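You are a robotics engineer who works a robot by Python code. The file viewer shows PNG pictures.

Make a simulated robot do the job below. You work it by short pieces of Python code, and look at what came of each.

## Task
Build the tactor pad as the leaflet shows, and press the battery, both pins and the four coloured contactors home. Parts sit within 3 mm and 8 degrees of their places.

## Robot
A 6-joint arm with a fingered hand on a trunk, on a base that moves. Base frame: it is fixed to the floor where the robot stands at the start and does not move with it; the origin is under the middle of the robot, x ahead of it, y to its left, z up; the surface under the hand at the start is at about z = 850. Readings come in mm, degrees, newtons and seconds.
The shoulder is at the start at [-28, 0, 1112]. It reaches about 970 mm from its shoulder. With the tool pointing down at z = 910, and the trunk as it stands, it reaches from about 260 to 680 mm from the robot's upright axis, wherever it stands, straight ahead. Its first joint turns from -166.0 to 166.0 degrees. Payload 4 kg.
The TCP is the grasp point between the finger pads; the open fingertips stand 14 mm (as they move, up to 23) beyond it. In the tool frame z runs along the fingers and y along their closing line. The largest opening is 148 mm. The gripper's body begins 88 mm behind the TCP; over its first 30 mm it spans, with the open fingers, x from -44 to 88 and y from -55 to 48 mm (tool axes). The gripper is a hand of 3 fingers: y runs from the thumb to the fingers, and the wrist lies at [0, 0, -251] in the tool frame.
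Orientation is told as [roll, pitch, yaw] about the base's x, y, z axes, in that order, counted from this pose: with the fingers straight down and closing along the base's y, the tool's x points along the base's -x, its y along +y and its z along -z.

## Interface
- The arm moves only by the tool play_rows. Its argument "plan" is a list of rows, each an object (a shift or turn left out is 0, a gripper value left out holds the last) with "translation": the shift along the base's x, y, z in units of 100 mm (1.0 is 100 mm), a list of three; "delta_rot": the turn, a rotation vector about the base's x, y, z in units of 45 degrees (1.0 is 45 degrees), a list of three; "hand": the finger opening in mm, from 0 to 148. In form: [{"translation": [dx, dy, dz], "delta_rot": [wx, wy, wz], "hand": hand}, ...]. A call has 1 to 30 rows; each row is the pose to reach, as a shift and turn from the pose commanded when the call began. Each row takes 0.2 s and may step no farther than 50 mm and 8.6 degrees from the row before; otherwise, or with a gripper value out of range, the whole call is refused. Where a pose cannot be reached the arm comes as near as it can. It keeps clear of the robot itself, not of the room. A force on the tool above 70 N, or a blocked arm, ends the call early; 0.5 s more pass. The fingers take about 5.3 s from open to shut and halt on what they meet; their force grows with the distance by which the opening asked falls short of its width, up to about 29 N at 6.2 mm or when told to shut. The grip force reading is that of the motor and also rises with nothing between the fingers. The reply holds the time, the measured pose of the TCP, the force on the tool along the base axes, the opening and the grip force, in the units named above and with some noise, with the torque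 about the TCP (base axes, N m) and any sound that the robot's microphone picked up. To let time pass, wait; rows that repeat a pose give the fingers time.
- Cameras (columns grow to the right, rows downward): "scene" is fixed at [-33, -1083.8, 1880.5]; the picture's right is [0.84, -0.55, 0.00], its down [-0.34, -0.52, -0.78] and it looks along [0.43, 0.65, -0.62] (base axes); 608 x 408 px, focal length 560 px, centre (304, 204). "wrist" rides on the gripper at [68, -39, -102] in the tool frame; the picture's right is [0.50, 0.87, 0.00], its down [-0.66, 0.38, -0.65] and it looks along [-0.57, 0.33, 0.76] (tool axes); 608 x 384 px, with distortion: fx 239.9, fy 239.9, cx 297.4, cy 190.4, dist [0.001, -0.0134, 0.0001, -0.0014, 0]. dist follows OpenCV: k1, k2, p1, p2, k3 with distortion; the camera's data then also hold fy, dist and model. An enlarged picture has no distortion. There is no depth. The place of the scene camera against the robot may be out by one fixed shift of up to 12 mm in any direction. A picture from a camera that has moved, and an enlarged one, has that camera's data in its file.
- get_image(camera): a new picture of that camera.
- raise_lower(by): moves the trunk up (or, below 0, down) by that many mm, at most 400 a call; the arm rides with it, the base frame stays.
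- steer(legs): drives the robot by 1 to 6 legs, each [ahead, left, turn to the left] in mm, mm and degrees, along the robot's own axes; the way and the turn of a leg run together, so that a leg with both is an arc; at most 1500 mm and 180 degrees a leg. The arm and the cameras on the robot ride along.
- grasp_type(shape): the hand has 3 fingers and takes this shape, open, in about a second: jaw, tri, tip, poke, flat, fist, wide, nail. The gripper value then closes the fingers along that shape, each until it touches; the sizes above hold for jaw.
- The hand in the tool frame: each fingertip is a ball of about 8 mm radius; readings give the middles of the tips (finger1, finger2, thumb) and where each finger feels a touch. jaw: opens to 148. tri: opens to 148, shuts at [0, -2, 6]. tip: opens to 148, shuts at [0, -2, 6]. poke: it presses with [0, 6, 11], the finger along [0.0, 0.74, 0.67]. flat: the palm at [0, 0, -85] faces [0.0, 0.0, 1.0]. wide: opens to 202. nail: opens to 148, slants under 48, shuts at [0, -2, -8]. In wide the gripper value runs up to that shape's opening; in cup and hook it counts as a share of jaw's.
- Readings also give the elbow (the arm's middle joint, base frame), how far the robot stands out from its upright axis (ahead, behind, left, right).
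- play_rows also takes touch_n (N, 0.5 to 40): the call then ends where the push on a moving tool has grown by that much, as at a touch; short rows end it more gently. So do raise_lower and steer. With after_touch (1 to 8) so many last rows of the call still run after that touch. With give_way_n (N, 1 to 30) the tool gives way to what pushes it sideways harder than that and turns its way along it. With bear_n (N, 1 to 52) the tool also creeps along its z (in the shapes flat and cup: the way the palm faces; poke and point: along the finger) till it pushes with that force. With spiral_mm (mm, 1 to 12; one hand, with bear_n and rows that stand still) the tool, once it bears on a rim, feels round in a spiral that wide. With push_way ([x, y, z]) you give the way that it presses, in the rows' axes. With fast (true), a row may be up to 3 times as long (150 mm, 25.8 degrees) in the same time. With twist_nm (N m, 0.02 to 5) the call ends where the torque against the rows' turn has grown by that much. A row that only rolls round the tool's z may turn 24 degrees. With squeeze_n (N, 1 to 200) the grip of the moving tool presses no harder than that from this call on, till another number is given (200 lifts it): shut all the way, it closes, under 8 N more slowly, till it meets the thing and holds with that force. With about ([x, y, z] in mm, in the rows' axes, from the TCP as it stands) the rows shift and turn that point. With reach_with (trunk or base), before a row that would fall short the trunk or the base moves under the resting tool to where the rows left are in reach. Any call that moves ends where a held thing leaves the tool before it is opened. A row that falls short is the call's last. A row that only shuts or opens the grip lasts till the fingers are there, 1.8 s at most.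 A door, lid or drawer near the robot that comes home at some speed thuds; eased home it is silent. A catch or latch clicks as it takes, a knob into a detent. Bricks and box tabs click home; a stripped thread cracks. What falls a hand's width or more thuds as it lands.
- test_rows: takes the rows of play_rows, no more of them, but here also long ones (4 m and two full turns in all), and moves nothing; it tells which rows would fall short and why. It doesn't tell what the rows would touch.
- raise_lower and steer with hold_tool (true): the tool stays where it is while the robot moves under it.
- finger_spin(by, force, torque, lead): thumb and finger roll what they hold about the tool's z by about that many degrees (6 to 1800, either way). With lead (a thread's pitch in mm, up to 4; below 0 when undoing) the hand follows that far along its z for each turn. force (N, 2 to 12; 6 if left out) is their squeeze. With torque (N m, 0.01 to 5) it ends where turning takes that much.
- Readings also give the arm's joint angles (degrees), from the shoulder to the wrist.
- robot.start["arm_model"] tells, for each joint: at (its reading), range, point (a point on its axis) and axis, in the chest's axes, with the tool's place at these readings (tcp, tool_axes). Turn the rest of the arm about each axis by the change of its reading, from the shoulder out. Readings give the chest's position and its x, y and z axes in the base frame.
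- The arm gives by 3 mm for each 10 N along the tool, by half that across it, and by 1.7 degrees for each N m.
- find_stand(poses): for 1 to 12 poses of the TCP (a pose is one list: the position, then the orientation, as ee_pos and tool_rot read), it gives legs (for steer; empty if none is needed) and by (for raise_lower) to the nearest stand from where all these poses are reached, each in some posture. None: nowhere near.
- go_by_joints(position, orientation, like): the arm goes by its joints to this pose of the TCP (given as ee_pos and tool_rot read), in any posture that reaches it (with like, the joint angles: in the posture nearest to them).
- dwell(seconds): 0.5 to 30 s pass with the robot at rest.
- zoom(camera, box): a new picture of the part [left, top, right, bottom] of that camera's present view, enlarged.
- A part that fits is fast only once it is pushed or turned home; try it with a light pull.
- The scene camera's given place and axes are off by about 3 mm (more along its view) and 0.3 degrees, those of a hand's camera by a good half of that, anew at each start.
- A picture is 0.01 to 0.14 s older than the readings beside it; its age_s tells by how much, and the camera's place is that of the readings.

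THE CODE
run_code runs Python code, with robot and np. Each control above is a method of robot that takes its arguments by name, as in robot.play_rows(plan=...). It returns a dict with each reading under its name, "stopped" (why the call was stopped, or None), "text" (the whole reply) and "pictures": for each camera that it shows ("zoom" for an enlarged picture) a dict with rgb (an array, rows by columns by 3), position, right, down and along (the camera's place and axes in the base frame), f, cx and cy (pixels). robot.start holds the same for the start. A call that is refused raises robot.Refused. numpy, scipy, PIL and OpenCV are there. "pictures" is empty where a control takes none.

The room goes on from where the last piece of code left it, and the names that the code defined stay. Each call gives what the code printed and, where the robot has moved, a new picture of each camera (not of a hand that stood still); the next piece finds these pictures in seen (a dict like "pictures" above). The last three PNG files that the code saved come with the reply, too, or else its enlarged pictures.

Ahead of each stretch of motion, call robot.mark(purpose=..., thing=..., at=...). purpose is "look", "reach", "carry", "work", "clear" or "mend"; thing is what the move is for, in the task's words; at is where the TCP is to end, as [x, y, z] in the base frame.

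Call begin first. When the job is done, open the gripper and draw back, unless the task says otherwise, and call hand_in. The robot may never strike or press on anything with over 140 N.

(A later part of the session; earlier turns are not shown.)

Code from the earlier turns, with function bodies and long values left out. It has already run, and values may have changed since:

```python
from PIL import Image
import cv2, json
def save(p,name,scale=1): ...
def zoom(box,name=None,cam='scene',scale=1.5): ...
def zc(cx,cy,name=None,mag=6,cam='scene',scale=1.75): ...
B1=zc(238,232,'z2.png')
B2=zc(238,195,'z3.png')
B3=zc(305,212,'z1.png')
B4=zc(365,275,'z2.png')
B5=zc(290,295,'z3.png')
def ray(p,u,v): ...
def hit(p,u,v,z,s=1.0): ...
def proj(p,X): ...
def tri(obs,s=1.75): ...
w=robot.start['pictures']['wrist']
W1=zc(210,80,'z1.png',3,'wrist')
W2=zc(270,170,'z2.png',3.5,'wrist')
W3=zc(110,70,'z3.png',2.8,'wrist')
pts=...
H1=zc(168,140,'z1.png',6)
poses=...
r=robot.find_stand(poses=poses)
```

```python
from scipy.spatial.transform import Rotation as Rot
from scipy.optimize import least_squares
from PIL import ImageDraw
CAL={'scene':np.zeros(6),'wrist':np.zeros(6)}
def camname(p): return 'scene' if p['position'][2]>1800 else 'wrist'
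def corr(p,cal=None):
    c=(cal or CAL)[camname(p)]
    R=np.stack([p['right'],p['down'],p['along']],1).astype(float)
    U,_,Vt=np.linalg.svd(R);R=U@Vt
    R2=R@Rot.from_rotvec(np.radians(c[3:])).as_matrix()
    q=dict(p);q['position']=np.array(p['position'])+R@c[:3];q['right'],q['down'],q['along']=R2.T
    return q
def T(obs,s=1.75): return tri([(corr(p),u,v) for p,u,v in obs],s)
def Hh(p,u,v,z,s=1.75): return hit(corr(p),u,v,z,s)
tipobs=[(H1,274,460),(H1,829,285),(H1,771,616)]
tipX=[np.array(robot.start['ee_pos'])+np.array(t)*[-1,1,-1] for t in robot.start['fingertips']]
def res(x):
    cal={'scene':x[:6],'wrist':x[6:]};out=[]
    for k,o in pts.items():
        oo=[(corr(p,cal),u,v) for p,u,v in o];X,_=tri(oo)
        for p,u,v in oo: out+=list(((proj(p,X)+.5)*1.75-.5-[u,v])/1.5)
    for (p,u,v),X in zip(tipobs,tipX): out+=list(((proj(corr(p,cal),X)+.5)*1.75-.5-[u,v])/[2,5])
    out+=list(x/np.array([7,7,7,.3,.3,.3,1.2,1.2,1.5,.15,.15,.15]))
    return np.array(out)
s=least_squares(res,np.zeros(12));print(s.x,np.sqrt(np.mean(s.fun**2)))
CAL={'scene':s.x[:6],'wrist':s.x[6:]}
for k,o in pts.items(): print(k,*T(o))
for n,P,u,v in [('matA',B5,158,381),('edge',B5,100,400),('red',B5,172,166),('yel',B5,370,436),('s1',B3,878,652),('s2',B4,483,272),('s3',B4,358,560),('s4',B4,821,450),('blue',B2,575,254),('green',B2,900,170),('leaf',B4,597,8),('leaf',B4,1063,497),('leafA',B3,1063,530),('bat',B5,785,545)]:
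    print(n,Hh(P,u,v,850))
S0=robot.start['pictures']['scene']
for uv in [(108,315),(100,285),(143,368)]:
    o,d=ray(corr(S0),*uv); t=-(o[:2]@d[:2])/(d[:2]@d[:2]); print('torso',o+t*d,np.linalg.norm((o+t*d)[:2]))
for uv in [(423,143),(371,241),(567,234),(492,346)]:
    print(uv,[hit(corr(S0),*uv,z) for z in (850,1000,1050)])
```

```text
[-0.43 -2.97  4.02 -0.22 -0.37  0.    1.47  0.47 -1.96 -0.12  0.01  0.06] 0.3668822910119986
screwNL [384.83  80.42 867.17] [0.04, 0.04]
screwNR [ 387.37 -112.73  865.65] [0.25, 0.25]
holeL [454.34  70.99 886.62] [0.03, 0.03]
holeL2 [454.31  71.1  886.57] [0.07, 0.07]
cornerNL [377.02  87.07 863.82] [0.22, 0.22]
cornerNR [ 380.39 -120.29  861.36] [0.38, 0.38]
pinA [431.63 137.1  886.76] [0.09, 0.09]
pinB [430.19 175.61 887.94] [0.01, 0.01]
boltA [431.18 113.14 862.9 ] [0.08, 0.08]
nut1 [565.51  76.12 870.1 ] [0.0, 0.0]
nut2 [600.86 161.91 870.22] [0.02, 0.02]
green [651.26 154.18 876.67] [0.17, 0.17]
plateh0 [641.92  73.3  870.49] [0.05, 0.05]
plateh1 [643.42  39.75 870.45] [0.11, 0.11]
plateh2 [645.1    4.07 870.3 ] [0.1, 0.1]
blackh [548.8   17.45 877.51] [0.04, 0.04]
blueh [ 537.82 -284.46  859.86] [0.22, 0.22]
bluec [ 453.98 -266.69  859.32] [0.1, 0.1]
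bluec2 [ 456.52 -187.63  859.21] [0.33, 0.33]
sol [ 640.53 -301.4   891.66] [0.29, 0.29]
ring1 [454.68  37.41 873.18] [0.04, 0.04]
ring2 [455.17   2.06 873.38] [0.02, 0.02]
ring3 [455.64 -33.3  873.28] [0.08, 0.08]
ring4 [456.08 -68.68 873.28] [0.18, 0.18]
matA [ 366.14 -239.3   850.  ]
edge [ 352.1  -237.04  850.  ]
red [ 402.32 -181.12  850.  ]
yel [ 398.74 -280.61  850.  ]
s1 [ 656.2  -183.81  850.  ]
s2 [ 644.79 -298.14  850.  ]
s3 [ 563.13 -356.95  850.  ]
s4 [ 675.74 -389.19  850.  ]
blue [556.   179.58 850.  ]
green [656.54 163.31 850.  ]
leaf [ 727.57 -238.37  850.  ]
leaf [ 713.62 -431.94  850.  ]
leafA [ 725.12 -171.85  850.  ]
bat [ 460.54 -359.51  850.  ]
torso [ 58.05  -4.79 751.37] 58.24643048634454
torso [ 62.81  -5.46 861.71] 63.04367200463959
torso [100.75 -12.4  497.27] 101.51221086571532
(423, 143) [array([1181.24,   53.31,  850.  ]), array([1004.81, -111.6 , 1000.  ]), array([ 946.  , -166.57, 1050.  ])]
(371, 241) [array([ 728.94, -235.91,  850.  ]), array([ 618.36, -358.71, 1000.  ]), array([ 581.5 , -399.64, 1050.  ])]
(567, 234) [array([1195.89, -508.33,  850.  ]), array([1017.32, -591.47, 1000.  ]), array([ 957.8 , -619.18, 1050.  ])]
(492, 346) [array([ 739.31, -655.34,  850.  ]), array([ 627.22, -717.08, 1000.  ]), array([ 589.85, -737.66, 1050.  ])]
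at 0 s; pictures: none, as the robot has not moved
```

```python
ST=dict(robot.start)
def upd(r,show=True):
    global ST
    if 'ee_pos' in r: ST=r
    if show:
        skip=('joint angles','elbow','trunk travel','stands out','chest','robot x','shape')
        print(' | '.join(l for l in r['text'].split('\n') if not l.startswith(skip)))
    return r
def img(cam): return robot.get_image(camera=cam)['pictures'][cam]
def projd(p,X):
    if 'dist' not in p: return proj(p,X)
    X=np.asarray(X,float)-p['position'];x=X@p['right']/(X@p['along']);y=X@p['down']/(X@p['along'])
    k1,k2,p1,p2,k3=p['dist'];r2=x*x+y*y;k=1+k1*r2+k2*r2*r2
    return np.array([p['cx']+p['f']*(x*k+2*p1*x*y+p2*(r2+2*x*x)),p['cy']+p['fy']*(y*k+p1*(r2+2*y*y)+2*p2*x*y)])
def look(X,name=None,cam='wrist',mag=6,full=None):
    p=full or (img(cam) if cam=='wrist' else S0)
    if (np.asarray(X)-p['position'])@p['along']<10: return None
    u,v=projd(corr(p),X);H=408 if cam=='scene' else 384
    if not(0<u<608 and 0<v<H): return None
    w=608/mag;h=H/mag
    u=np.clip(u,w/2,608-w/2);v=np.clip(v,h/2,H-h/2)
    return zc(u,v,name,mag,cam)
def samp(p,X):
    uv=proj(corr(p),X).astype(np.float32)
    return cv2.remap(np.asarray(p['rgb']).astype(np.float32),uv[...,0],uv[...,1],cv2.INTER_CUBIC,borderMode=cv2.BORDER_CONSTANT,borderValue=(0,0,0))
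def ortho(p,c,half=25,res=12,step=5,name=None):
    # plan view on the plane z=c[2]; right is +x, up is +y
    hx,hy=(half,half) if np.isscalar(half) else half
    xs=c[0]+(np.arange(int(2*hx*res))+.5)/res-hx;ys=c[1]-(np.arange(int(2*hy*res))+.5)/res+hy
    G=np.stack(list(np.meshgrid(xs,ys))+[np.full((len(ys),len(xs)),c[2])],-1)
    im=Image.fromarray(np.clip(samp(p,G),0,255).astype(np.uint8));d=ImageDraw.Draw(im,'RGBA')
    if step:
        for x in np.arange(np.ceil(xs[0]/step)*step,xs[-1],step):
            u=(x-c[0]+hx)*res;d.line([u,0,u,im.height],fill=(0,255,255,70));d.text((u+1,1),'%d'%x,fill=(255,255,0,255))
        for y in np.arange(np.ceil(ys[-1]/step)*step,ys[0],step):
            v=(c[1]+hy-y)*res;d.line([0,v,im.width,v],fill=(0,255,255,70));d.text((1,v+1),'%d'%y,fill=(255,255,0,255))
    if name: im.save(name)
    return im
def sheet(ims,name,cols=3):
    w=max(i.width for i in ims);h=max(i.height for i in ims);rows=-(-len(ims)//cols)
    S=Image.new('RGB',(w*min(cols,len(ims)),h*rows))
    for k,i in enumerate(ims): S.paste(i,(w*(k%cols),h*(k//cols)))
    S.save(name)
def fitcircle(p,c,r,search=1.5,arc=(0,360),sign=0,fixr=False,it=3):
    c=np.array(c,float)
    arcs=[arc] if np.isscalar(arc[0]) else arc
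    a=np.radians(np.concatenate([np.arange(a0,a1,4.) for a0,a1 in arcs]))
    for k in range(it):
        rr=np.linspace(max(r-search,0.2),r+search,81)
        G=np.stack([c[0]+np.outer(np.cos(a),rr),c[1]+np.outer(np.sin(a),rr),np.full((len(a),81),c[2])],-1)
        I=samp(p,G);g=np.gradient(cv2.GaussianBlur(I,(9,1),1.5),axis=1)
        m=np.linalg.norm(g,axis=2) if sign==0 else sign*g.sum(2)
        j=m[:,2:-2].argmax(1)+2;P=G[np.arange(len(a)),j,:2];wt=m[np.arange(len(a)),j];wt=np.clip(wt/np.median(wt),0,1)
        f=lambda x:wt*(np.linalg.norm(P-x[:2],axis=1)-(r if fixr else x[2]))
        s=least_squares(f,[c[0],c[1],r],loss='cauchy',f_scale=max(0.1,search/5));c[:2]=s.x[:2]
        if not fixr:r=s.x[2]
        search=max(search*.6,0.6)
    return c,r,float(np.median(np.abs(s.fun)))
def circ_im(p,c,r,half=None,res=None,label=''):
    half=half or r*2+2;res=res or 130/half
    im=ortho(p,c,half,res,0);d=ImageDraw.Draw(im);m=im.width/2
    for t in np.radians(np.arange(0,360,10)): 
        x,y=m+r*res*np.cos(t)-.5,m+r*res*np.sin(t)-.5; d.ellipse([x-.8,y-.8,x+.8,y+.8],fill=(255,0,0))
    d.text((2,2),label,fill=(255,255,0));return im
R0=np.diag([-1.,1,-1])
def Rt(rot=None): return Rot.from_euler('xyz',ST['tool_rot'] if rot is None else rot,degrees=True).as_matrix()@R0
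def tips(): return np.array(ST['ee_pos'])+np.array(ST['fingertips'])@Rt().T
MK={'holeL':[T(pts['holeL'])[0],4.2],'nut1':[T(pts['nut1'])[0],3.2],'nut2':[T(pts['nut2'])[0],3.2],'ph0':[T(pts['plateh0'])[0],4.4],'ph1':[T(pts['plateh1'])[0],5.8],'ph2':[T(pts['plateh2'])[0],5.8],'blackh':[T(pts['blackh'])[0],3.5],'blueh':[T(pts['blueh'])[0],3.8],
'holeR':[Hh(B1,744,449,886.6),4.2],'ph3':[Hh(B3,526,295,870.4),5.8],'ph4':[Hh(B3,603,362,870.4),5.8],'ph5':[Hh(B3,678,428,870.4),4.4],'blackh2':[Hh(B3,320,525,877.5),3.5]}
MK['blueh2']=[Hh(W3,495,490,859.8),3.8]
OBS=[]
def marks(cam,names=None,file='m.png',search=2.0):
    full=img(cam);ims=[];out={}
    for k in names or MK:
        X,r=MK[k];p=look(X,None,cam,6,full)
        if p is None: continue
        try: c,rr,e=fitcircle(p,X,r,search,sign=1)
        except Exception as ex: continue
        out[k]=(k,p,proj(corr(p),c));ims.append(circ_im(p,c,rr,label='%s r%.2f e%.2f'%(k,rr,e)));print(k,c-X,round(rr,2),round(e,2))
    if ims: sheet(ims,file,5)
    return out
ms=marks('scene',file='m1.png');mw=marks('wrist',file='m2.png')
W0={k:look(X) for k,X in dict(blue=[553,174,865],green=[651,154,870],pinA=[431,137,880],pinB=[430,175,880],hold=[412,-16,868],r12=[455,20,873],r34=[456,-51,873]).items()}
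print(hit(corr(S0),222,362,0),hit(corr(S0),201,345,0))
```

```text
holeL [-0.17  0.1   0.  ] 4.28 0.04
nut1 [ 0.1  -0.08  0.  ] 3.2 0.04
nut2 [ 0.05 -0.06  0.  ] 3.22 0.06
ph0 [-0.1  -0.03  0.  ] 4.44 0.06
ph1 [-0.05 -0.06  0.  ] 5.79 0.06
ph2 [-0.05  0.17  0.  ] 5.81 0.07
blackh [0.05 0.16 0.  ] 3.54 0.07
blueh [-0.15 -0.07  0.  ] 3.66 0.04
holeR [ 0.05 -0.06  0.  ] 4.31 0.05
ph3 [0.14 0.37 0.  ] 5.82 0.06
ph4 [0.06 0.06 0.  ] 5.81 0.06
ph5 [0.1 0.2 0. ] 4.46 0.04
blackh2 [-0.03 -0.19  0.  ] 3.56 0.06
blueh2 [-0.41  0.35  0.  ] 3.61 0.04
holeL [0.14 0.29 0.  ] 4.27 0.06
nut1 [0.25 0.2  0.  ] 3.23 0.05
nut2 [0.07 0.21 0.  ] 3.21 0.06
ph0 [0.22 0.04 0.  ] 4.47 0.06
ph1 [0.4  0.05 0.  ] 5.82 0.07
ph2 [0.38 0.14 0.  ] 5.83 0.07
blackh [0.31 0.16 0.  ] 3.55 0.07
blueh [0.56 0.03 0.  ] 3.62 0.05
holeR [0.48 1.11 0.  ] 4.27 0.1
ph3 [0.61 0.53 0.  ] 5.84 0.07
ph4 [0.42 0.38 0.  ] 5.85 0.06
ph5 [-0.57  0.49  0.  ] 4.74 0.22
blackh2 [0.32 0.39 0.  ] 3.47 0.05
blueh2 [0.21 0.04 0.  ] 3.64 0.05
[420.64 226.28   0.  ] [385.69 347.12   0.  ]
at 0 s; pictures: m1.png, m2.png
```

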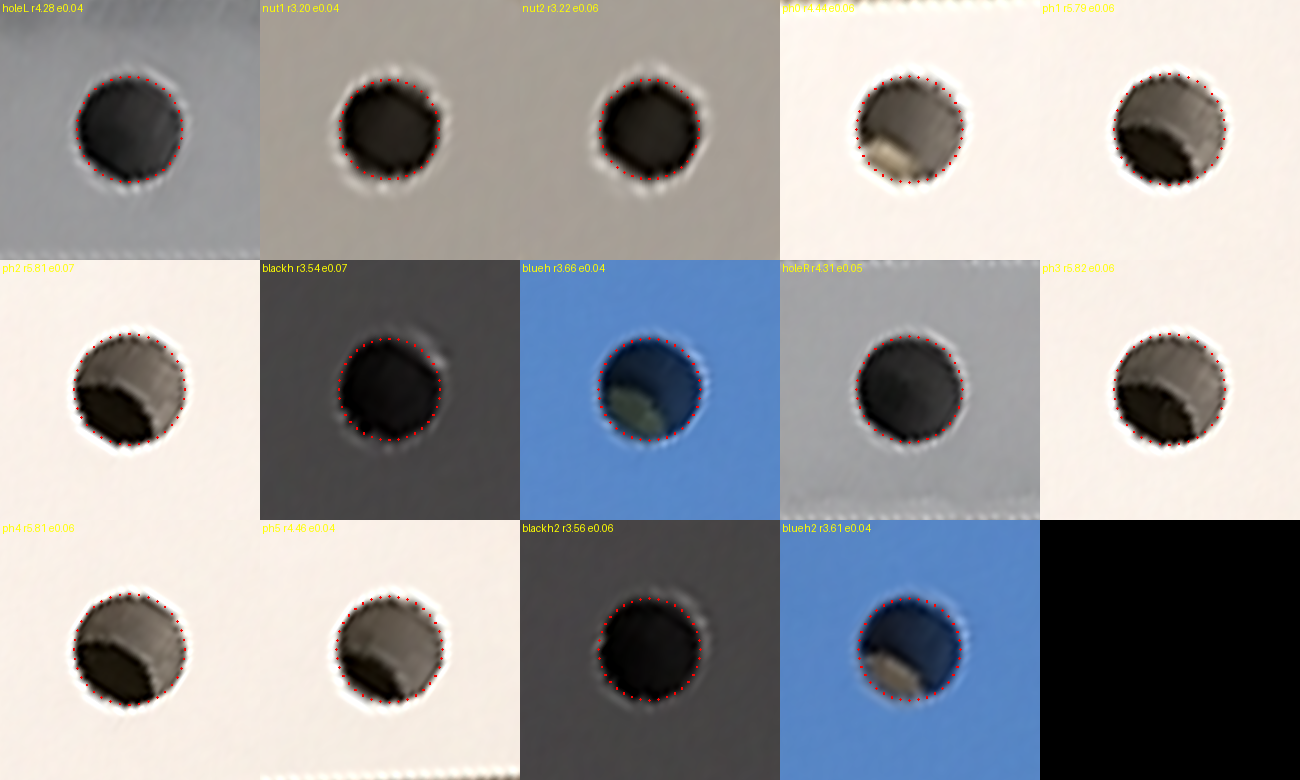

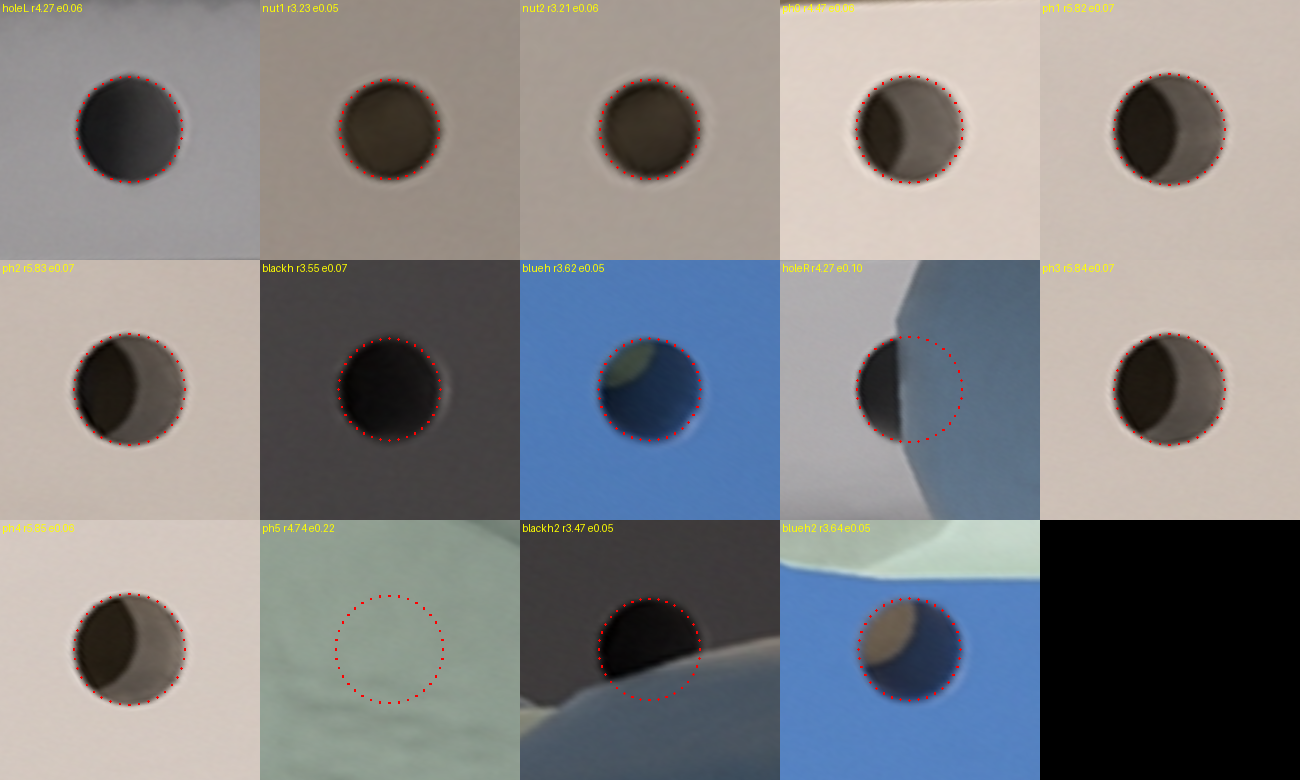

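```python
OBS=[o+('s',) for o in ms.values()]+[o+('w0',) for k,o in mw.items() if k not in('holeR','ph5','blackh2')]
print(np.std([o[1]['position'] for o in mw.values()],0),np.std([o[1]['along'] for o in mw.values()],0)*1000)
pb=look([460,-359,862],'z1.png','scene')
zt=871
ortho(pb,[452,-368,zt],40,10,5,'z2.png')
ims=[ortho(W0['hold'],[412,-16,870],35,9,5),ortho(B1,[412,-16,870],35,9,5)];sheet(ims,'z3.png')
for ps in [[676,-389,870],[676,-389,960],[655,160,960],[402,-181,865],[402,-181,980],[412,-16,870],[412,-16,1000]]:
    d=(np.array(ps)-[100,-120,0]-robot.start['ee_pos'])/100
    print(ps,robot.test_rows(plan=[{'translation':d.tolist()}])['text'][:90])
```

```text
[0. 0. 0.] [0. 0. 0.]
[676, -389, 870] every row is in reach
fingertips at the last pose, as now bent (base frame): [[505.0, -228
[676, -389, 960] every row is in reach
fingertips at the last pose, as now bent (base frame): [[505.0, -228
[655, 160, 960] every row is in reach
fingertips at the last pose, as now bent (base frame): [[484.0, 321.
[402, -181, 865] every row is in reach
fingertips at the last pose, as now bent (base frame): [[231.0, -20.
[402, -181, 980] every row is in reach
fingertips at the last pose, as now bent (base frame): [[231.0, -20.
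[412, -16, 870] every row is in reach
fingertips at the last pose, as now bent (base frame): [[241.0, 145.
[412, -16, 1000] every row is in reach
fingertips at the last pose, as now bent (base frame): [[241.0, 145.
at 0 s; pictures: scene, wrist, z1.png, z2.png, z3.png
```

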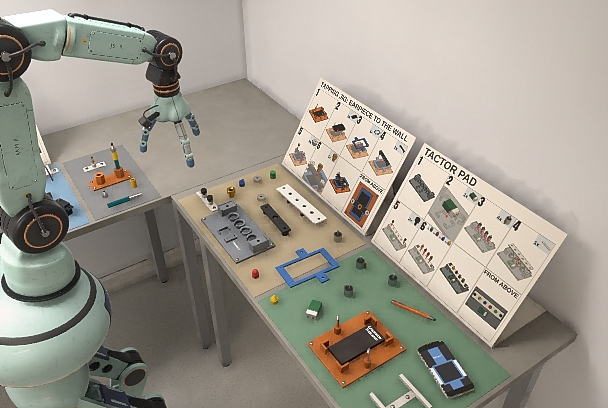

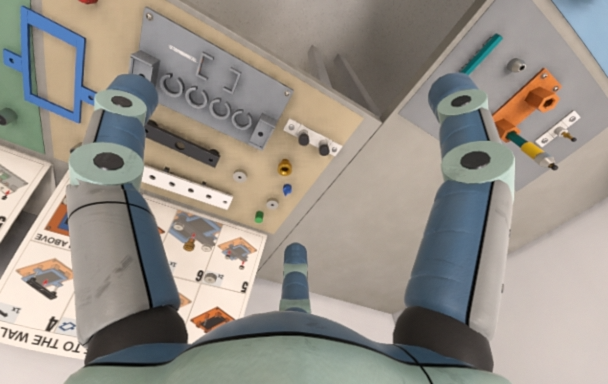

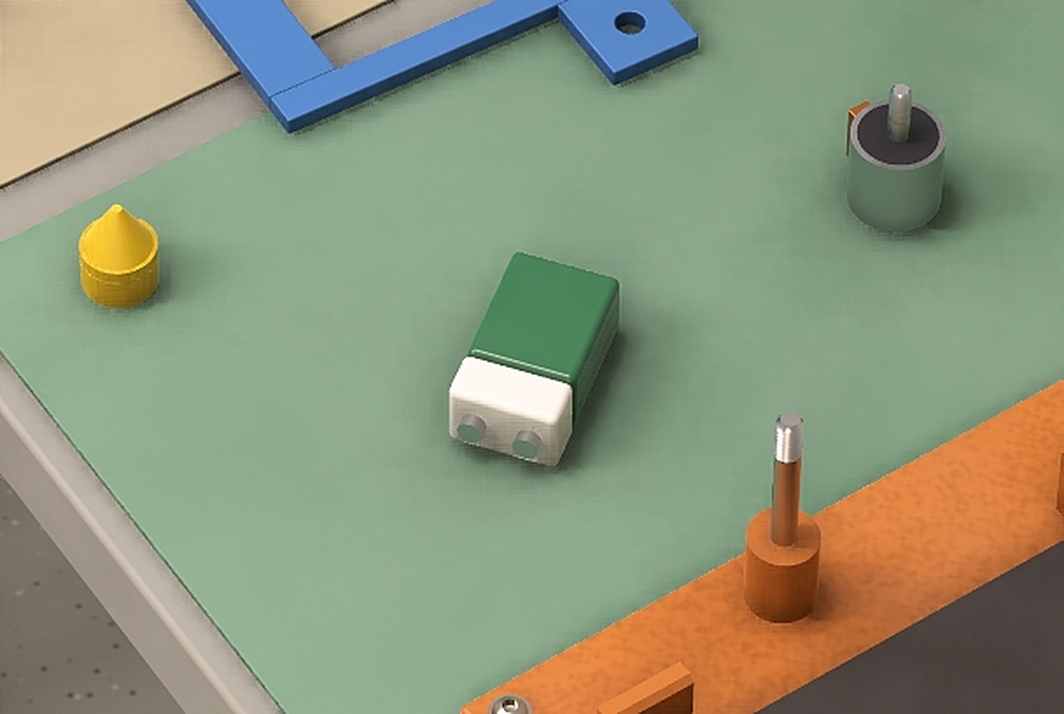

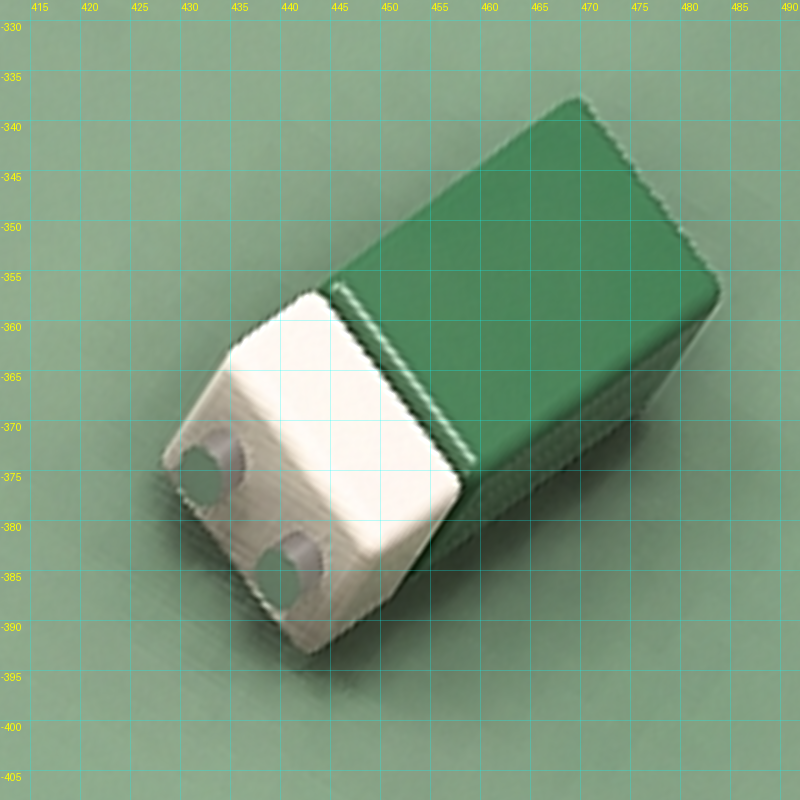

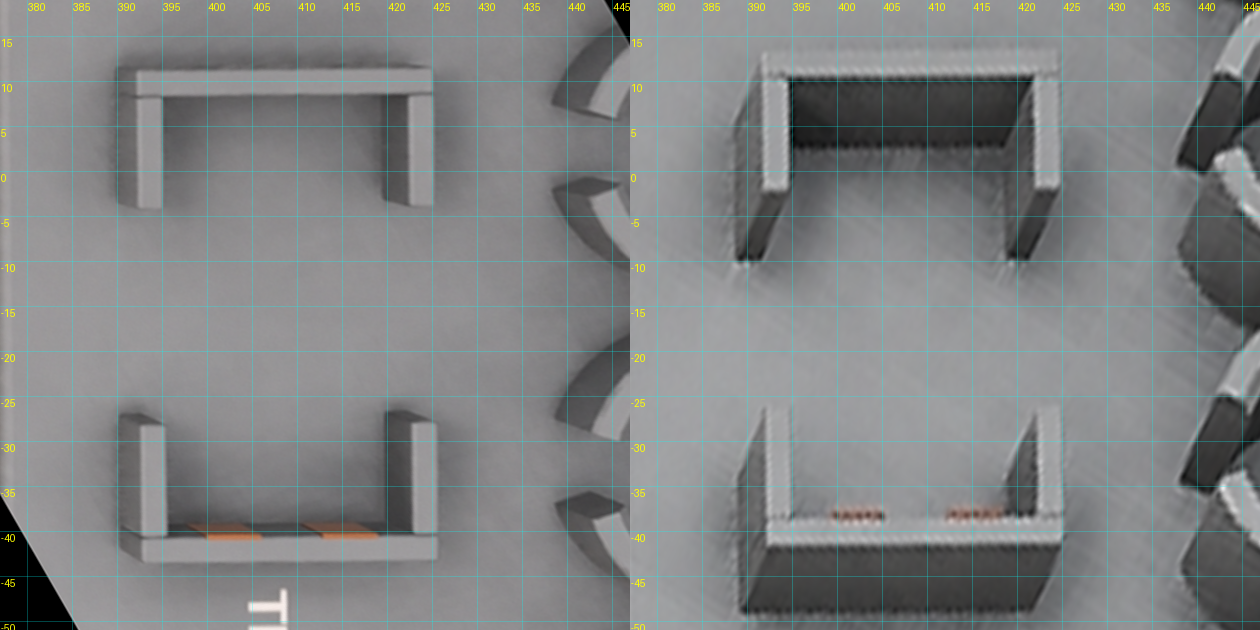

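```python
robot.mark(purpose='reach',thing='battery',at=[438,-49,1127])
r=upd(robot.steer(legs=[[100,-120,0]])); print(r['robot x, y, heading'],r['joint angles'],r['stands out'])
mw=marks('wrist',file='m2.png',search=2.5)
```

```text
time: 2.1 | ee_pos: [436.9, -51.5, 1126.6] | tool_rot: [0.0, -0.1, -0.2] | force: [0.2, 0.2, -0.1] | ft_torque: [-0.03, 0.0, 0.02] | grip_width: 148.1 | finger_force: 0.1 | fingertips: [[71.0, 41.2, 6.1], [-70.9, 41.7, 6.6], [-0.2, -82.4, 6.9]]
[99.9, -121.4, -0.2] [-12.5, -7.4, 0.0, 113.9, -2.0, 65.4, -76.8] [421.0, 286.0, 357.0, 260.0]
holeL [ 0.47 -0.35  0.  ] 4.25 0.06
nut1 [ 0.23 -0.26  0.  ] 3.25 0.05
nut2 [-0.02 -0.34  0.  ] 3.22 0.07
ph0 [-0.38 -0.21  0.  ] 4.46 0.07
ph1 [-0.32 -0.15  0.  ] 5.82 0.05
ph2 [-0.29  0.05  0.  ] 5.84 0.07
blackh [ 0.18 -0.02  0.  ] 3.56 0.06
blueh [0.34 0.85 0.  ] 3.62 0.06
holeR [0.92 0.76 0.  ] 4.25 0.04
ph3 [-0.15  0.49  0.  ] 5.81 0.05
ph4 [-0.25  0.41  0.  ] 5.84 0.05
ph5 [-0.14  0.74  0.  ] 4.44 0.05
blackh2 [0.27 0.17 0.  ] 3.55 0.06
blueh2 [-0.11  0.46  0.  ] 3.66 0.05
at 2 s; pictures: scene, wrist, m2.png
```

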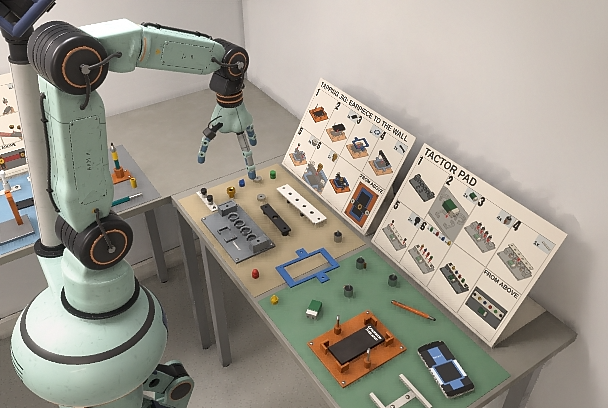

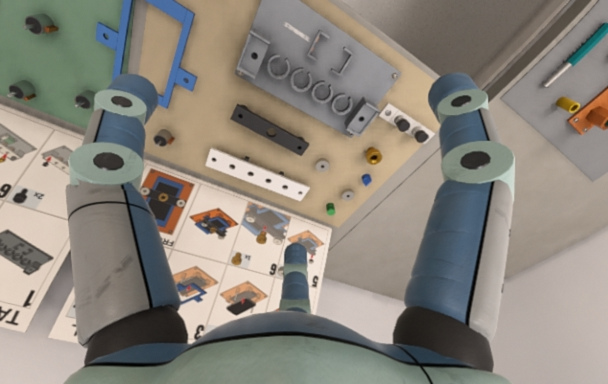

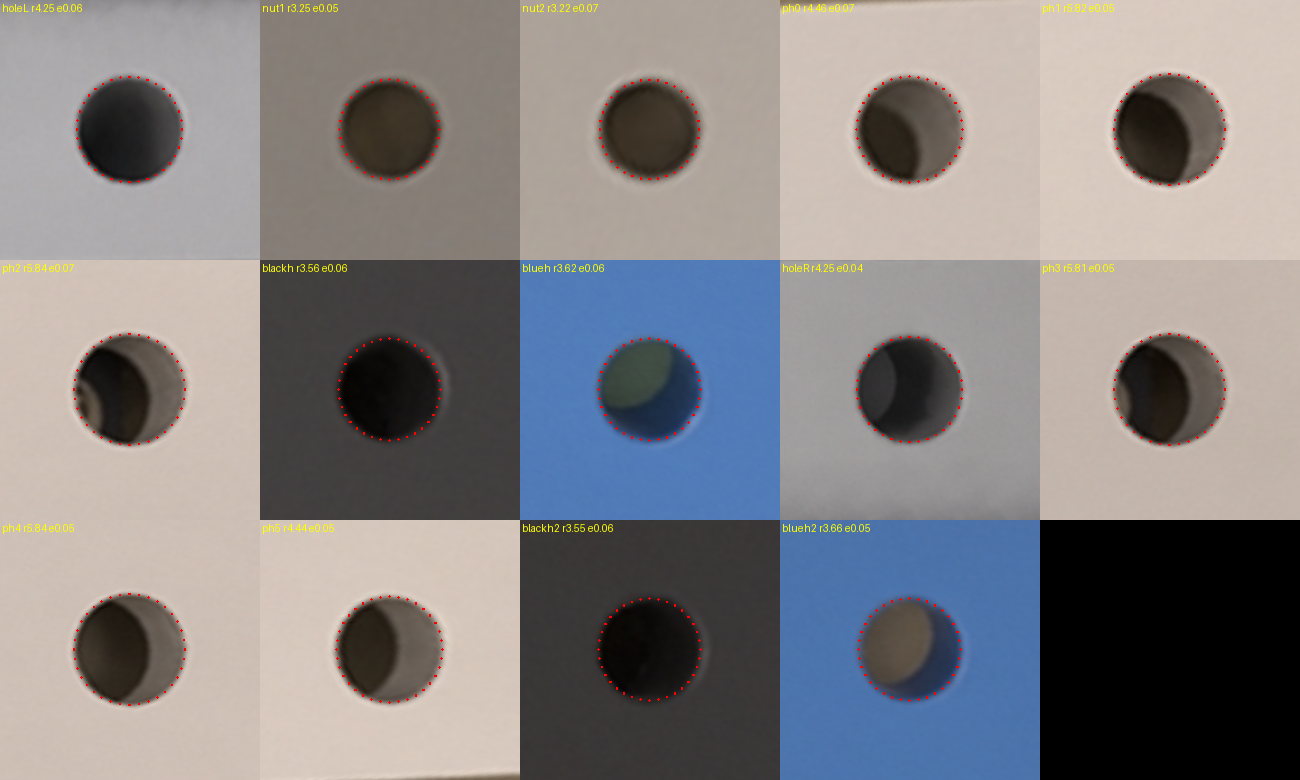

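```python
OBS+=[o+('w1',) for k,o in mw.items()]
TIPOBS=[(p,(np.array([u,v])+.5)/1.75-.5,X) for (p,u,v),X in zip(tipobs,tipX)]
def bundle(verbose=True):
    global CAL
    names=sorted({o[0] for o in OBS});views=sorted({o[3] for o in OBS if o[3]!='s'})
    n=len(names)
    def res(x):
        cal={'scene':x[:6],'wrist':x[6:12]};X=x[12:12+3*n].reshape(n,3);V=x[12+3*n:].reshape(-1,6);out=[]
        for k,p,uv,vw in OBS:
            c=cal if vw=='s' else {'wrist':cal['wrist']+V[views.index(vw)]}
            Xk=X[names.index(k)];dist=np.linalg.norm(Xk-p['position'])
            out.append((proj(corr(p,c),Xk)-uv)/np.hypot(0.2,0.04*p['f']/dist))
        for p,uv,Xt in TIPOBS: out.append((proj(corr(p,cal),Xt)-uv)/[1.5,4])
        out.append(x[:12]/np.array([7,7,7,.3,.3,.3,1.5,1.5,2,.18,.18,.18]))
        out.append((V/np.array([.08,.08,.08,.02,.02,.02])).ravel())
        out.append(((X-np.array([MK[k][0] for k in names]))/20).ravel())
        return np.concatenate(out)
    x0=np.concatenate([CAL['scene'],CAL['wrist']]+[MK[k][0] for k in names]+[np.zeros(6*len(views))])
    s=least_squares(res,x0,method='lm');sd=np.sqrt(np.diag(np.linalg.inv(s.jac.T@s.jac)))
    CAL={'scene':s.x[:6],'wrist':s.x[6:12]}
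    for i,k in enumerate(names): MK[k][0]=s.x[12+3*i:15+3*i]
    print('cal',s.x[:12],'sd',sd[:12],'rms',np.sqrt(np.mean(s.fun**2)).round(2))
    if verbose:
        for i,k in enumerate(names): print(k,MK[k][0],sd[12+3*i:15+3*i])
        print(dict(zip(views,s.x[12+3*n:].reshape(-1,6))))
bundle()
SOL={'s1':[653,-188],'s2':[639,-304],'s3':[558,-362],'s4':[670,-393]}
WS={k:look([*v,870]) for k,v in SOL.items()};SS={k:look([*v,870],cam='scene') for k,v in SOL.items()}
sheet([ortho(D[k],[*SOL[k],876],25,7,5) for D in (WS,SS) for k in SOL],'z1.png',4)
W1s={k:look(X) for k,X in dict(blue=[553,174,865],green=[651,154,870],pinA=[431,150,880],hold=[412,-16,868],r12=[455,20,873],r34=[456,-51,873]).items()}
save(W1s['r34'],'z2.png',1.75);save(W1s['pinA'],'z3.png',1.75)
```

```text
cal [ 5.84  2.4   6.01 -0.02 -0.63  0.07  1.49  1.34 -2.97 -0.03  0.27  0.18] sd [2.31 3.18 2.48 0.14 0.09 0.08 0.98 0.84 1.39 0.14 0.06 0.07] rms 0.43
blackh [548.6   19.4  876.52] [0.91 1.45 1.3 ]
blackh2 [545.74 -87.64 876.02] [0.92 1.44 1.3 ]
blueh [ 537.94 -283.23  858.06] [1.   1.48 1.36]
blueh2 [ 542.2  -176.26  858.55] [0.96 1.46 1.31]
holeL [454.01  73.13 885.51] [0.85 1.43 1.25]
holeR [ 456.21 -101.27  884.64] [0.86 1.43 1.26]
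nut1 [565.46  78.37 868.94] [0.94 1.46 1.34]
nut2 [600.64 164.59 869.27] [1.01 1.48 1.43]
ph0 [641.43  75.42 869.61] [1.01 1.47 1.41]
ph1 [643.06  41.78 869.49] [1.   1.47 1.39]
ph2 [644.73   6.12 869.28] [1.   1.47 1.38]
ph3 [646.41 -29.51 869.14] [1.   1.47 1.37]
ph4 [648.15 -65.15 868.88] [1.   1.47 1.36]
ph5 [649.72 -98.81 868.75] [1.01 1.47 1.37]
{'w0': array([ 0.01, -0.  ,  0.04,  0.  ,  0.02,  0.01]), 'w1': array([-0.  ,  0.01, -0.04, -0.  , -0.02, -0.01])}
at 2 s; pictures: z1.png, z2.png, z3.png
```

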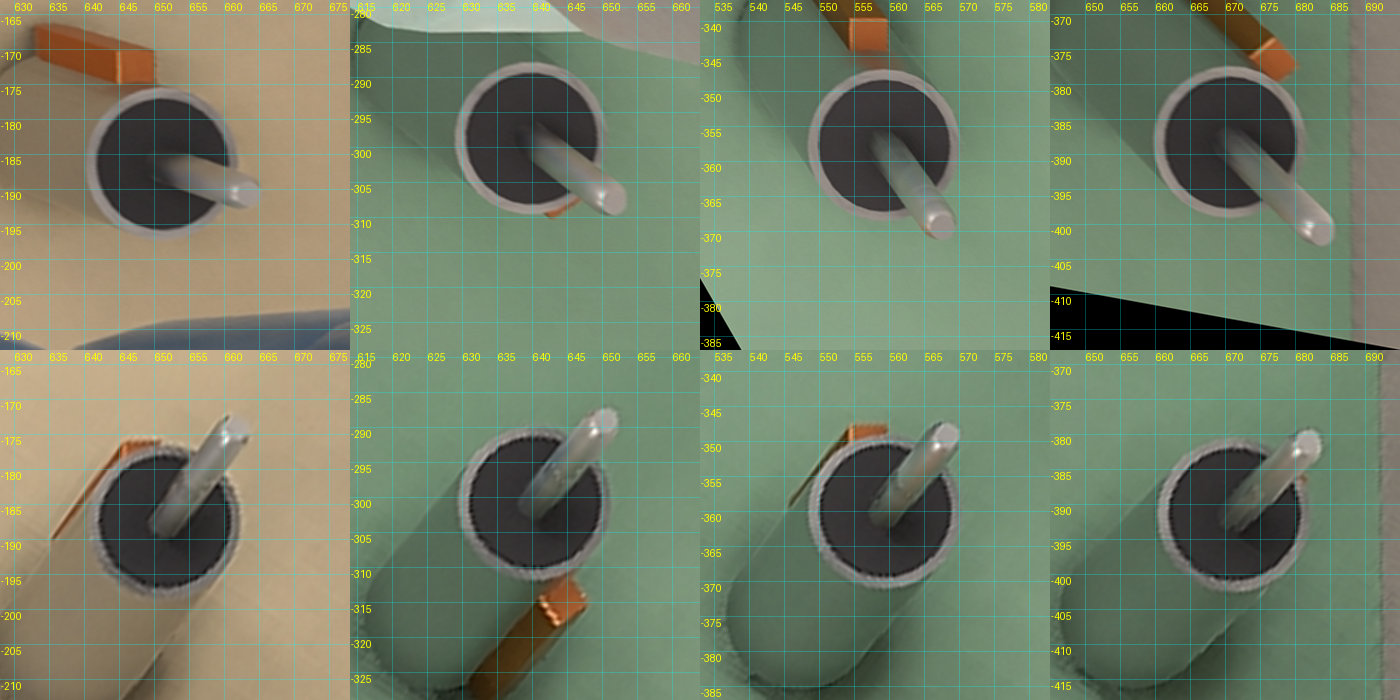

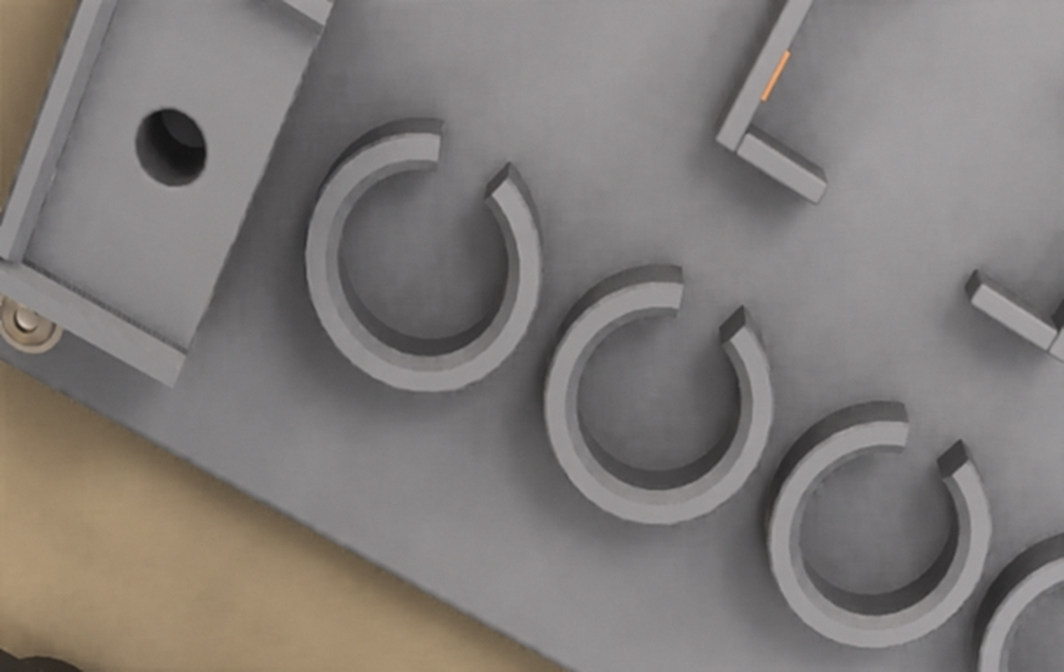

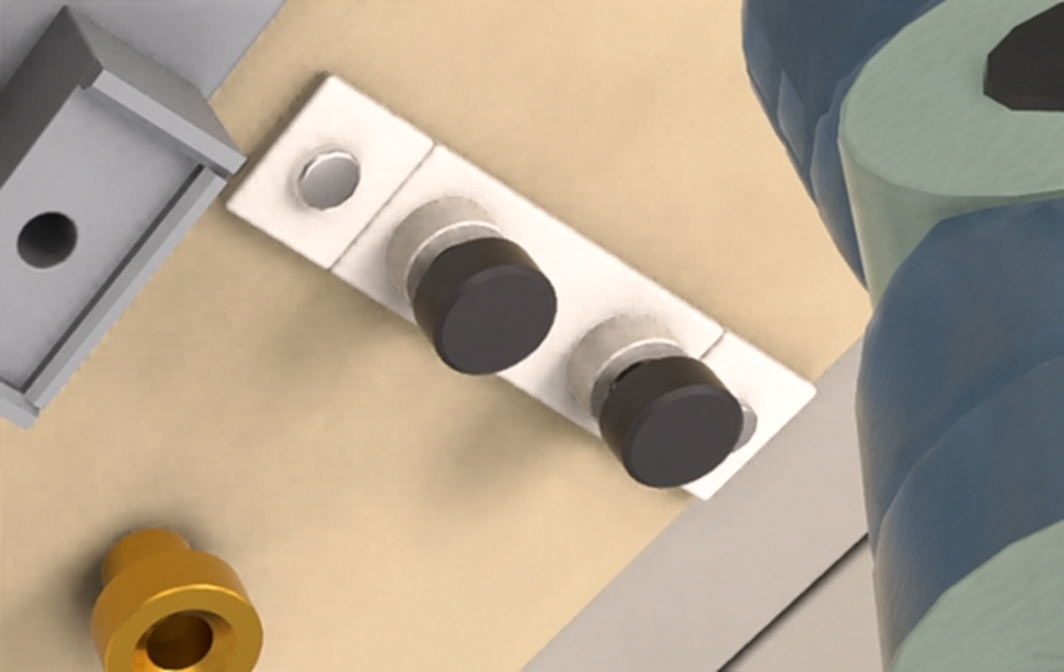

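```python
from scipy.ndimage import gaussian_filter1d
LEVEL=[['holeL','holeR'],['ph0','ph1','ph2','ph3','ph4','ph5'],['nut1','nut2'],['blueh','blueh2'],['blackh','blackh2'],['s1','s2','s3','s4'],['r1','r2','r3','r4']]
def bundle(verbose=True):
    global CAL
    names=sorted({o[0] for o in OBS});views=sorted({o[3] for o in OBS if o[3]!='s'})
    n=len(names)
    P0=np.array([o[1]['position'] for o in OBS]);RR=np.array([np.stack([corr(o[1],{'scene':np.zeros(6),'wrist':np.zeros(6)})[a] for a in('right','down','along')],1) for o in OBS])
    F=np.array([o[1]['f'] for o in OBS]);UV=np.array([np.array(o[2])-[o[1]['cx'],o[1]['cy']] for o in OBS])
    ki=np.array([names.index(o[0]) for o in OBS]);vi=np.array([views.index(o[3]) if o[3]!='s' else len(views) for o in OBS])
    def res(x):
        X=x[12:12+3*n].reshape(n,3);V=x[12+3*n:].reshape(-1,6);out=[]
        C=np.vstack([x[6:12]+V,x[:6]])[vi]
        Y=np.einsum('nji,nj->ni',RR,X[ki]-P0)-C[:,:3];Y=Rot.from_rotvec(np.radians(C[:,3:])).inv().apply(Y)
        out.append(((F[:,None]*Y[:,:2]/Y[:,2:]-UV)/np.hypot(0.2,0.04*F/Y[:,2])[:,None]).ravel())
        for p,uv,Xt in TIPOBS: out.append((proj(corr(p,{'scene':x[:6]}),Xt)-uv)/[1.5,4])
        for g in LEVEL:
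            z=np.array([X[names.index(k),2] for k in g if k in names])
            if len(z)>1: out.append((z-z.mean())/0.05)
        out.append(x[:12]/np.array([7,7,7,.3,.3,.3,1.5,1.5,2,.18,.18,.18]))
        out.append((V/np.array([.1,.1,.1,.02,.02,.02])).ravel())
        out.append(((X-np.array([MK[k][0] for k in names]))/30).ravel())
        return np.concatenate(out)
    x0=np.concatenate([CAL['scene'],CAL['wrist']]+[MK[k][0] for k in names]+[np.zeros(6*len(views))])
    s=least_squares(res,x0,loss='soft_l1',f_scale=2,x_scale='jac');sd=np.sqrt(np.diag(np.linalg.inv(s.jac.T@s.jac)))
    CAL={'scene':s.x[:6],'wrist':s.x[6:12]}
    for i,k in enumerate(names): MK[k][0]=s.x[12+3*i:15+3*i]
    print('cal',s.x[:12],'sd',sd[:12],'rms',np.sqrt(np.mean(s.fun**2)).round(2))
    e=np.linalg.norm(s.fun[:2*len(OBS)].reshape(-1,2),axis=1);print('outliers',[(o[0],o[3],round(x,1)) for o,x in zip(OBS,e) if x>3])
    if verbose:
        for i,k in enumerate(names): print(k,MK[k][0],sd[12+3*i:15+3*i])
        print(dict(zip(views,s.x[12+3*n:].reshape(-1,6))))
for k in SOL:
    a=fitcircle(WS[k],[*{'s1':[651,-185],'s2':[639.7,-297.8],'s3':[559.3,-356.8],'s4':[670.5,-387.3]}[k],876],9.3,1.0,sign=1)
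    b=fitcircle(SS[k],[*{'s1':[651.5,-186.6],'s2':[640.3,-300],'s3':[559.3,-360.2],'s4':[671,-391.6]}[k],876],9.3,1.0,sign=1)
    print(k,a,b);MK[k]=[a[0],9.35]
    OBS+=[(k,WS[k],proj(corr(WS[k]),a[0]),'w1'),(k,SS[k],proj(corr(SS[k]),b[0]),'s')]
bundle()
YAW=[0.0]
def curyaw():
    y=ST['tool_rot'][2];y+=360*round((YAW[0]-y)/360);YAW[0]=y;return y
def plan(to,yaw=None,via=(),hand=None,v=32,rot=(0,1),hspan=None,nmin=2,blend=12,hold=0):
    p0=np.array(ST['ee_pos'],float);W=np.array([p0]+[np.array(w,float) for w in via]+[np.array(to,float)])
    L=np.r_[0,np.cumsum(np.linalg.norm(np.diff(W,axis=0),axis=1))]+np.arange(len(W))*1e-6
    s=np.linspace(0,L[-1],401);P=np.stack([np.interp(s,L,W[:,i]) for i in range(3)],1)
    if len(via):
        E=np.vstack([2*P[0]-P[:0:-1],P,2*P[-1]-P[-2::-1]]);P=gaussian_filter1d(E,blend/L[-1]*400,axis=0)[400:801]
    y0=curyaw();y1=y0 if yaw is None else yaw
    Rc=Rot.from_euler('xyz',ST['tool_rot'],degrees=True);r0=np.array(ST['tool_rot'][:2])
    def prof(t,a=.25):
        t=np.clip(t,0,1);return np.where(t<a,t*t/(2*a),np.where(t>1-a,1-a-(1-t)**2/(2*a),t-a/2))/(1-a)
    n=int(max(nmin,np.ceil(L[-1]/v/.75),np.ceil(abs(y1-y0)/8.3/.88/(rot[1]-rot[0]))))
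    t=np.arange(1,n+1)/n;u=prof(t);w=prof((t-rot[0])/(rot[1]-rot[0]),.12);rows=[];h0=ST['grip_width']
    for i in range(n):
        pos=np.array([np.interp(u[i],np.linspace(0,1,401),P[:,j]) for j in range(3)])
        R=Rot.from_euler('xyz',[*(r0*(1-u[i])),y0+(y1-y0)*w[i]],degrees=True)*Rc.inv()
        row={'translation':((pos-p0)/100).tolist(),'delta_rot':(R.as_rotvec(degrees=True)/45).tolist()}
        if hand is not None:
            if hspan is None or t[i]>=hspan: row['hand']=float(hand)
        rows.append(row)
    rows+=[dict(rows[-1]) for _ in range(hold)]
    return rows,y1
def go(to,yaw=None,via=(),hand=None,v=32,rot=(0,1),hspan=None,nmin=2,blend=12,hold=0,**kw):
    rows,y1=plan(to,yaw,via,hand,v,rot,hspan,nmin,blend,hold)
    assert len(rows)<=30,len(rows)
    r=upd(robot.play_rows(plan=rows,**kw));YAW[0]=y1
    if r['stopped']: print('STOPPED:',r['stopped'])
    return r
bc=(Hh(pb,517,252,870)+Hh(pb,620,279,870)+Hh(pb,561,420,870)+Hh(pb,450,392,870))/4;print(bc)
robot.mark(purpose='reach',thing='battery',at=[465,-355,874])
go([bc[0]+5,bc[1]+3.6,925],5.5,via=[[bc[0]+5,bc[1]+10,975]],hand=52,nmin=17,blend=20)
```

```text
s1 (array([ 651.23, -186.46,  876.  ]), np.float64(9.405565118347095), 0.04290082606631719) (array([ 651.59, -187.51,  876.  ]), np.float64(9.467657330629114), 0.044530004729478524)
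s2 (array([ 639.94, -298.8 ,  876.  ]), np.float64(9.388858586177996), 0.043951853466326976) (array([ 640.43, -300.82,  876.  ]), np.float64(9.457989954056867), 0.04223868820573262)
s3 (array([ 559.32, -357.81,  876.  ]), np.float64(9.384824139723891), 0.021715091774884385) (array([ 559.47, -360.02,  876.  ]), np.float64(9.448595836353968), 0.03663666466313484)
s4 (array([ 670.78, -388.38,  876.  ]), np.float64(9.389478225717525), 0.0393405469688174) (array([ 671.35, -391.51,  876.  ]), np.float64(9.437945670694951), 0.05367382434189143)
cal [ 2.37 -1.09  4.41 -0.14 -0.47 -0.09  1.96  1.8  -3.5   0.01  0.1   0.04] sd [2.05 1.43 3.   0.05 0.08 0.06 1.29 0.91 1.87 0.06 0.06 0.07] rms 0.46
outliers []
blackh [549.24  18.5  876.74] [0.92 1.83 1.63]
blackh2 [546.29 -88.68 876.74] [0.93 1.81 1.63]
blueh [ 538.38 -284.5   859.65] [1.01 1.82 1.65]
blueh2 [ 542.7  -177.46  859.65] [0.96 1.81 1.65]
holeL [454.57  72.4  885.27] [0.84 1.83 1.6 ]
holeR [ 456.65 -102.27  885.26] [0.85 1.79 1.6 ]
nut1 [566.21  77.57 868.86] [0.95 1.85 1.64]
nut2 [601.51 163.97 868.85] [1.02 1.89 1.65]
ph0 [642.24  74.59 869.72] [1.04 1.87 1.66]
ph1 [643.85  40.89 869.73] [1.04 1.86 1.66]
ph2 [645.47   5.17 869.72] [1.04 1.85 1.66]
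ph3 [647.13 -30.52 869.73] [1.04 1.84 1.66]
ph4 [648.78 -66.2  869.71] [1.05 1.84 1.66]
ph5 [650.35 -99.92 869.72] [1.06 1.83 1.66]
s1 [ 652.64 -188.    876.54] [1.08 1.83 1.65]
s2 [ 641.67 -301.05  876.52] [1.12 1.85 1.64]
s3 [ 560.62 -360.34  876.54] [1.06 1.85 1.64]
s4 [ 673.01 -391.49  876.49] [1.21 1.9  1.65]
{'w0': array([ 0.01, -0.07,  0.13,  0.02,  0.04,  0.02]), 'w1': array([-0.  ,  0.07, -0.14, -0.02, -0.04, -0.02])}
[ 461.29 -360.39  870.  ]
time: 5.7 | ee_pos: [466.7, -357.9, 923.2] | tool_rot: [0.2, 0.2, 5.3] | force: [1.2, 0.1, -0.6] | ft_torque: [0.0, 0.0, -0.01] | grip_width: 52.1 | finger_force: 0.1 | fingertips: [[29.0, 17.0, 6.5], [-29.7, 16.5, 5.7], [0.0, -34.8, 6.7]] | joints allow a turn about the tool's z of: [300.0, -40.0]
at 6 s; pictures: scene, wrist
```

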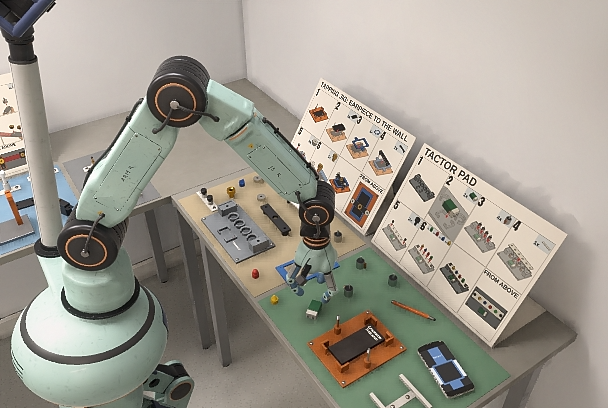

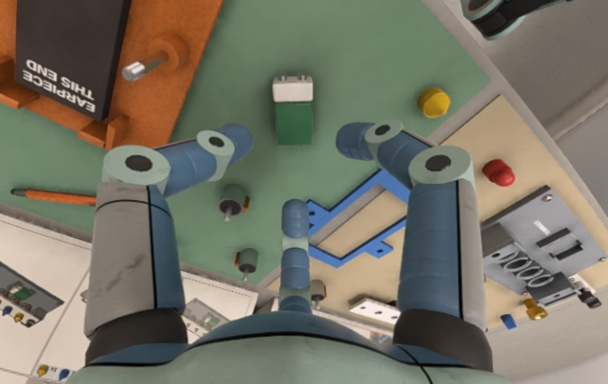

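```python
mw=marks('wrist',['blueh','blueh2','s2','s3','holeR','holeL','ph5','ph4'],file='m2.png',search=1.5)
wb=look([461,-360,865],'z1.png',mag=3.5)
sh=look(ST['ee_pos'],'z2.png','scene',5)
print((proj(corr(sh),tips())+.5)*1.75-.5)
```

```text
blueh [ 0.   -0.38  0.  ] 3.76 0.16
blueh2 [-0.71 -0.09  0.  ] 3.65 0.19
s2 [-0.9  -0.18  0.  ] 8.41 0.19
s3 [-0.8  -1.72  0.  ] 9.11 0.15
holeR [ 0.22 -0.11  0.  ] 4.1 0.21
holeL [-0.32  1.07  0.  ] 3.84 0.07
ph5 [-0.46  0.16  0.  ] 4.25 0.18
ph4 [-0.89 -0.9   0.  ] 5.68 0.13
[[405.01 387.21]
 [579.5  284.44]
 [617.26 454.26]]
at 6 s; pictures: m2.png, z1.png, z2.png
```

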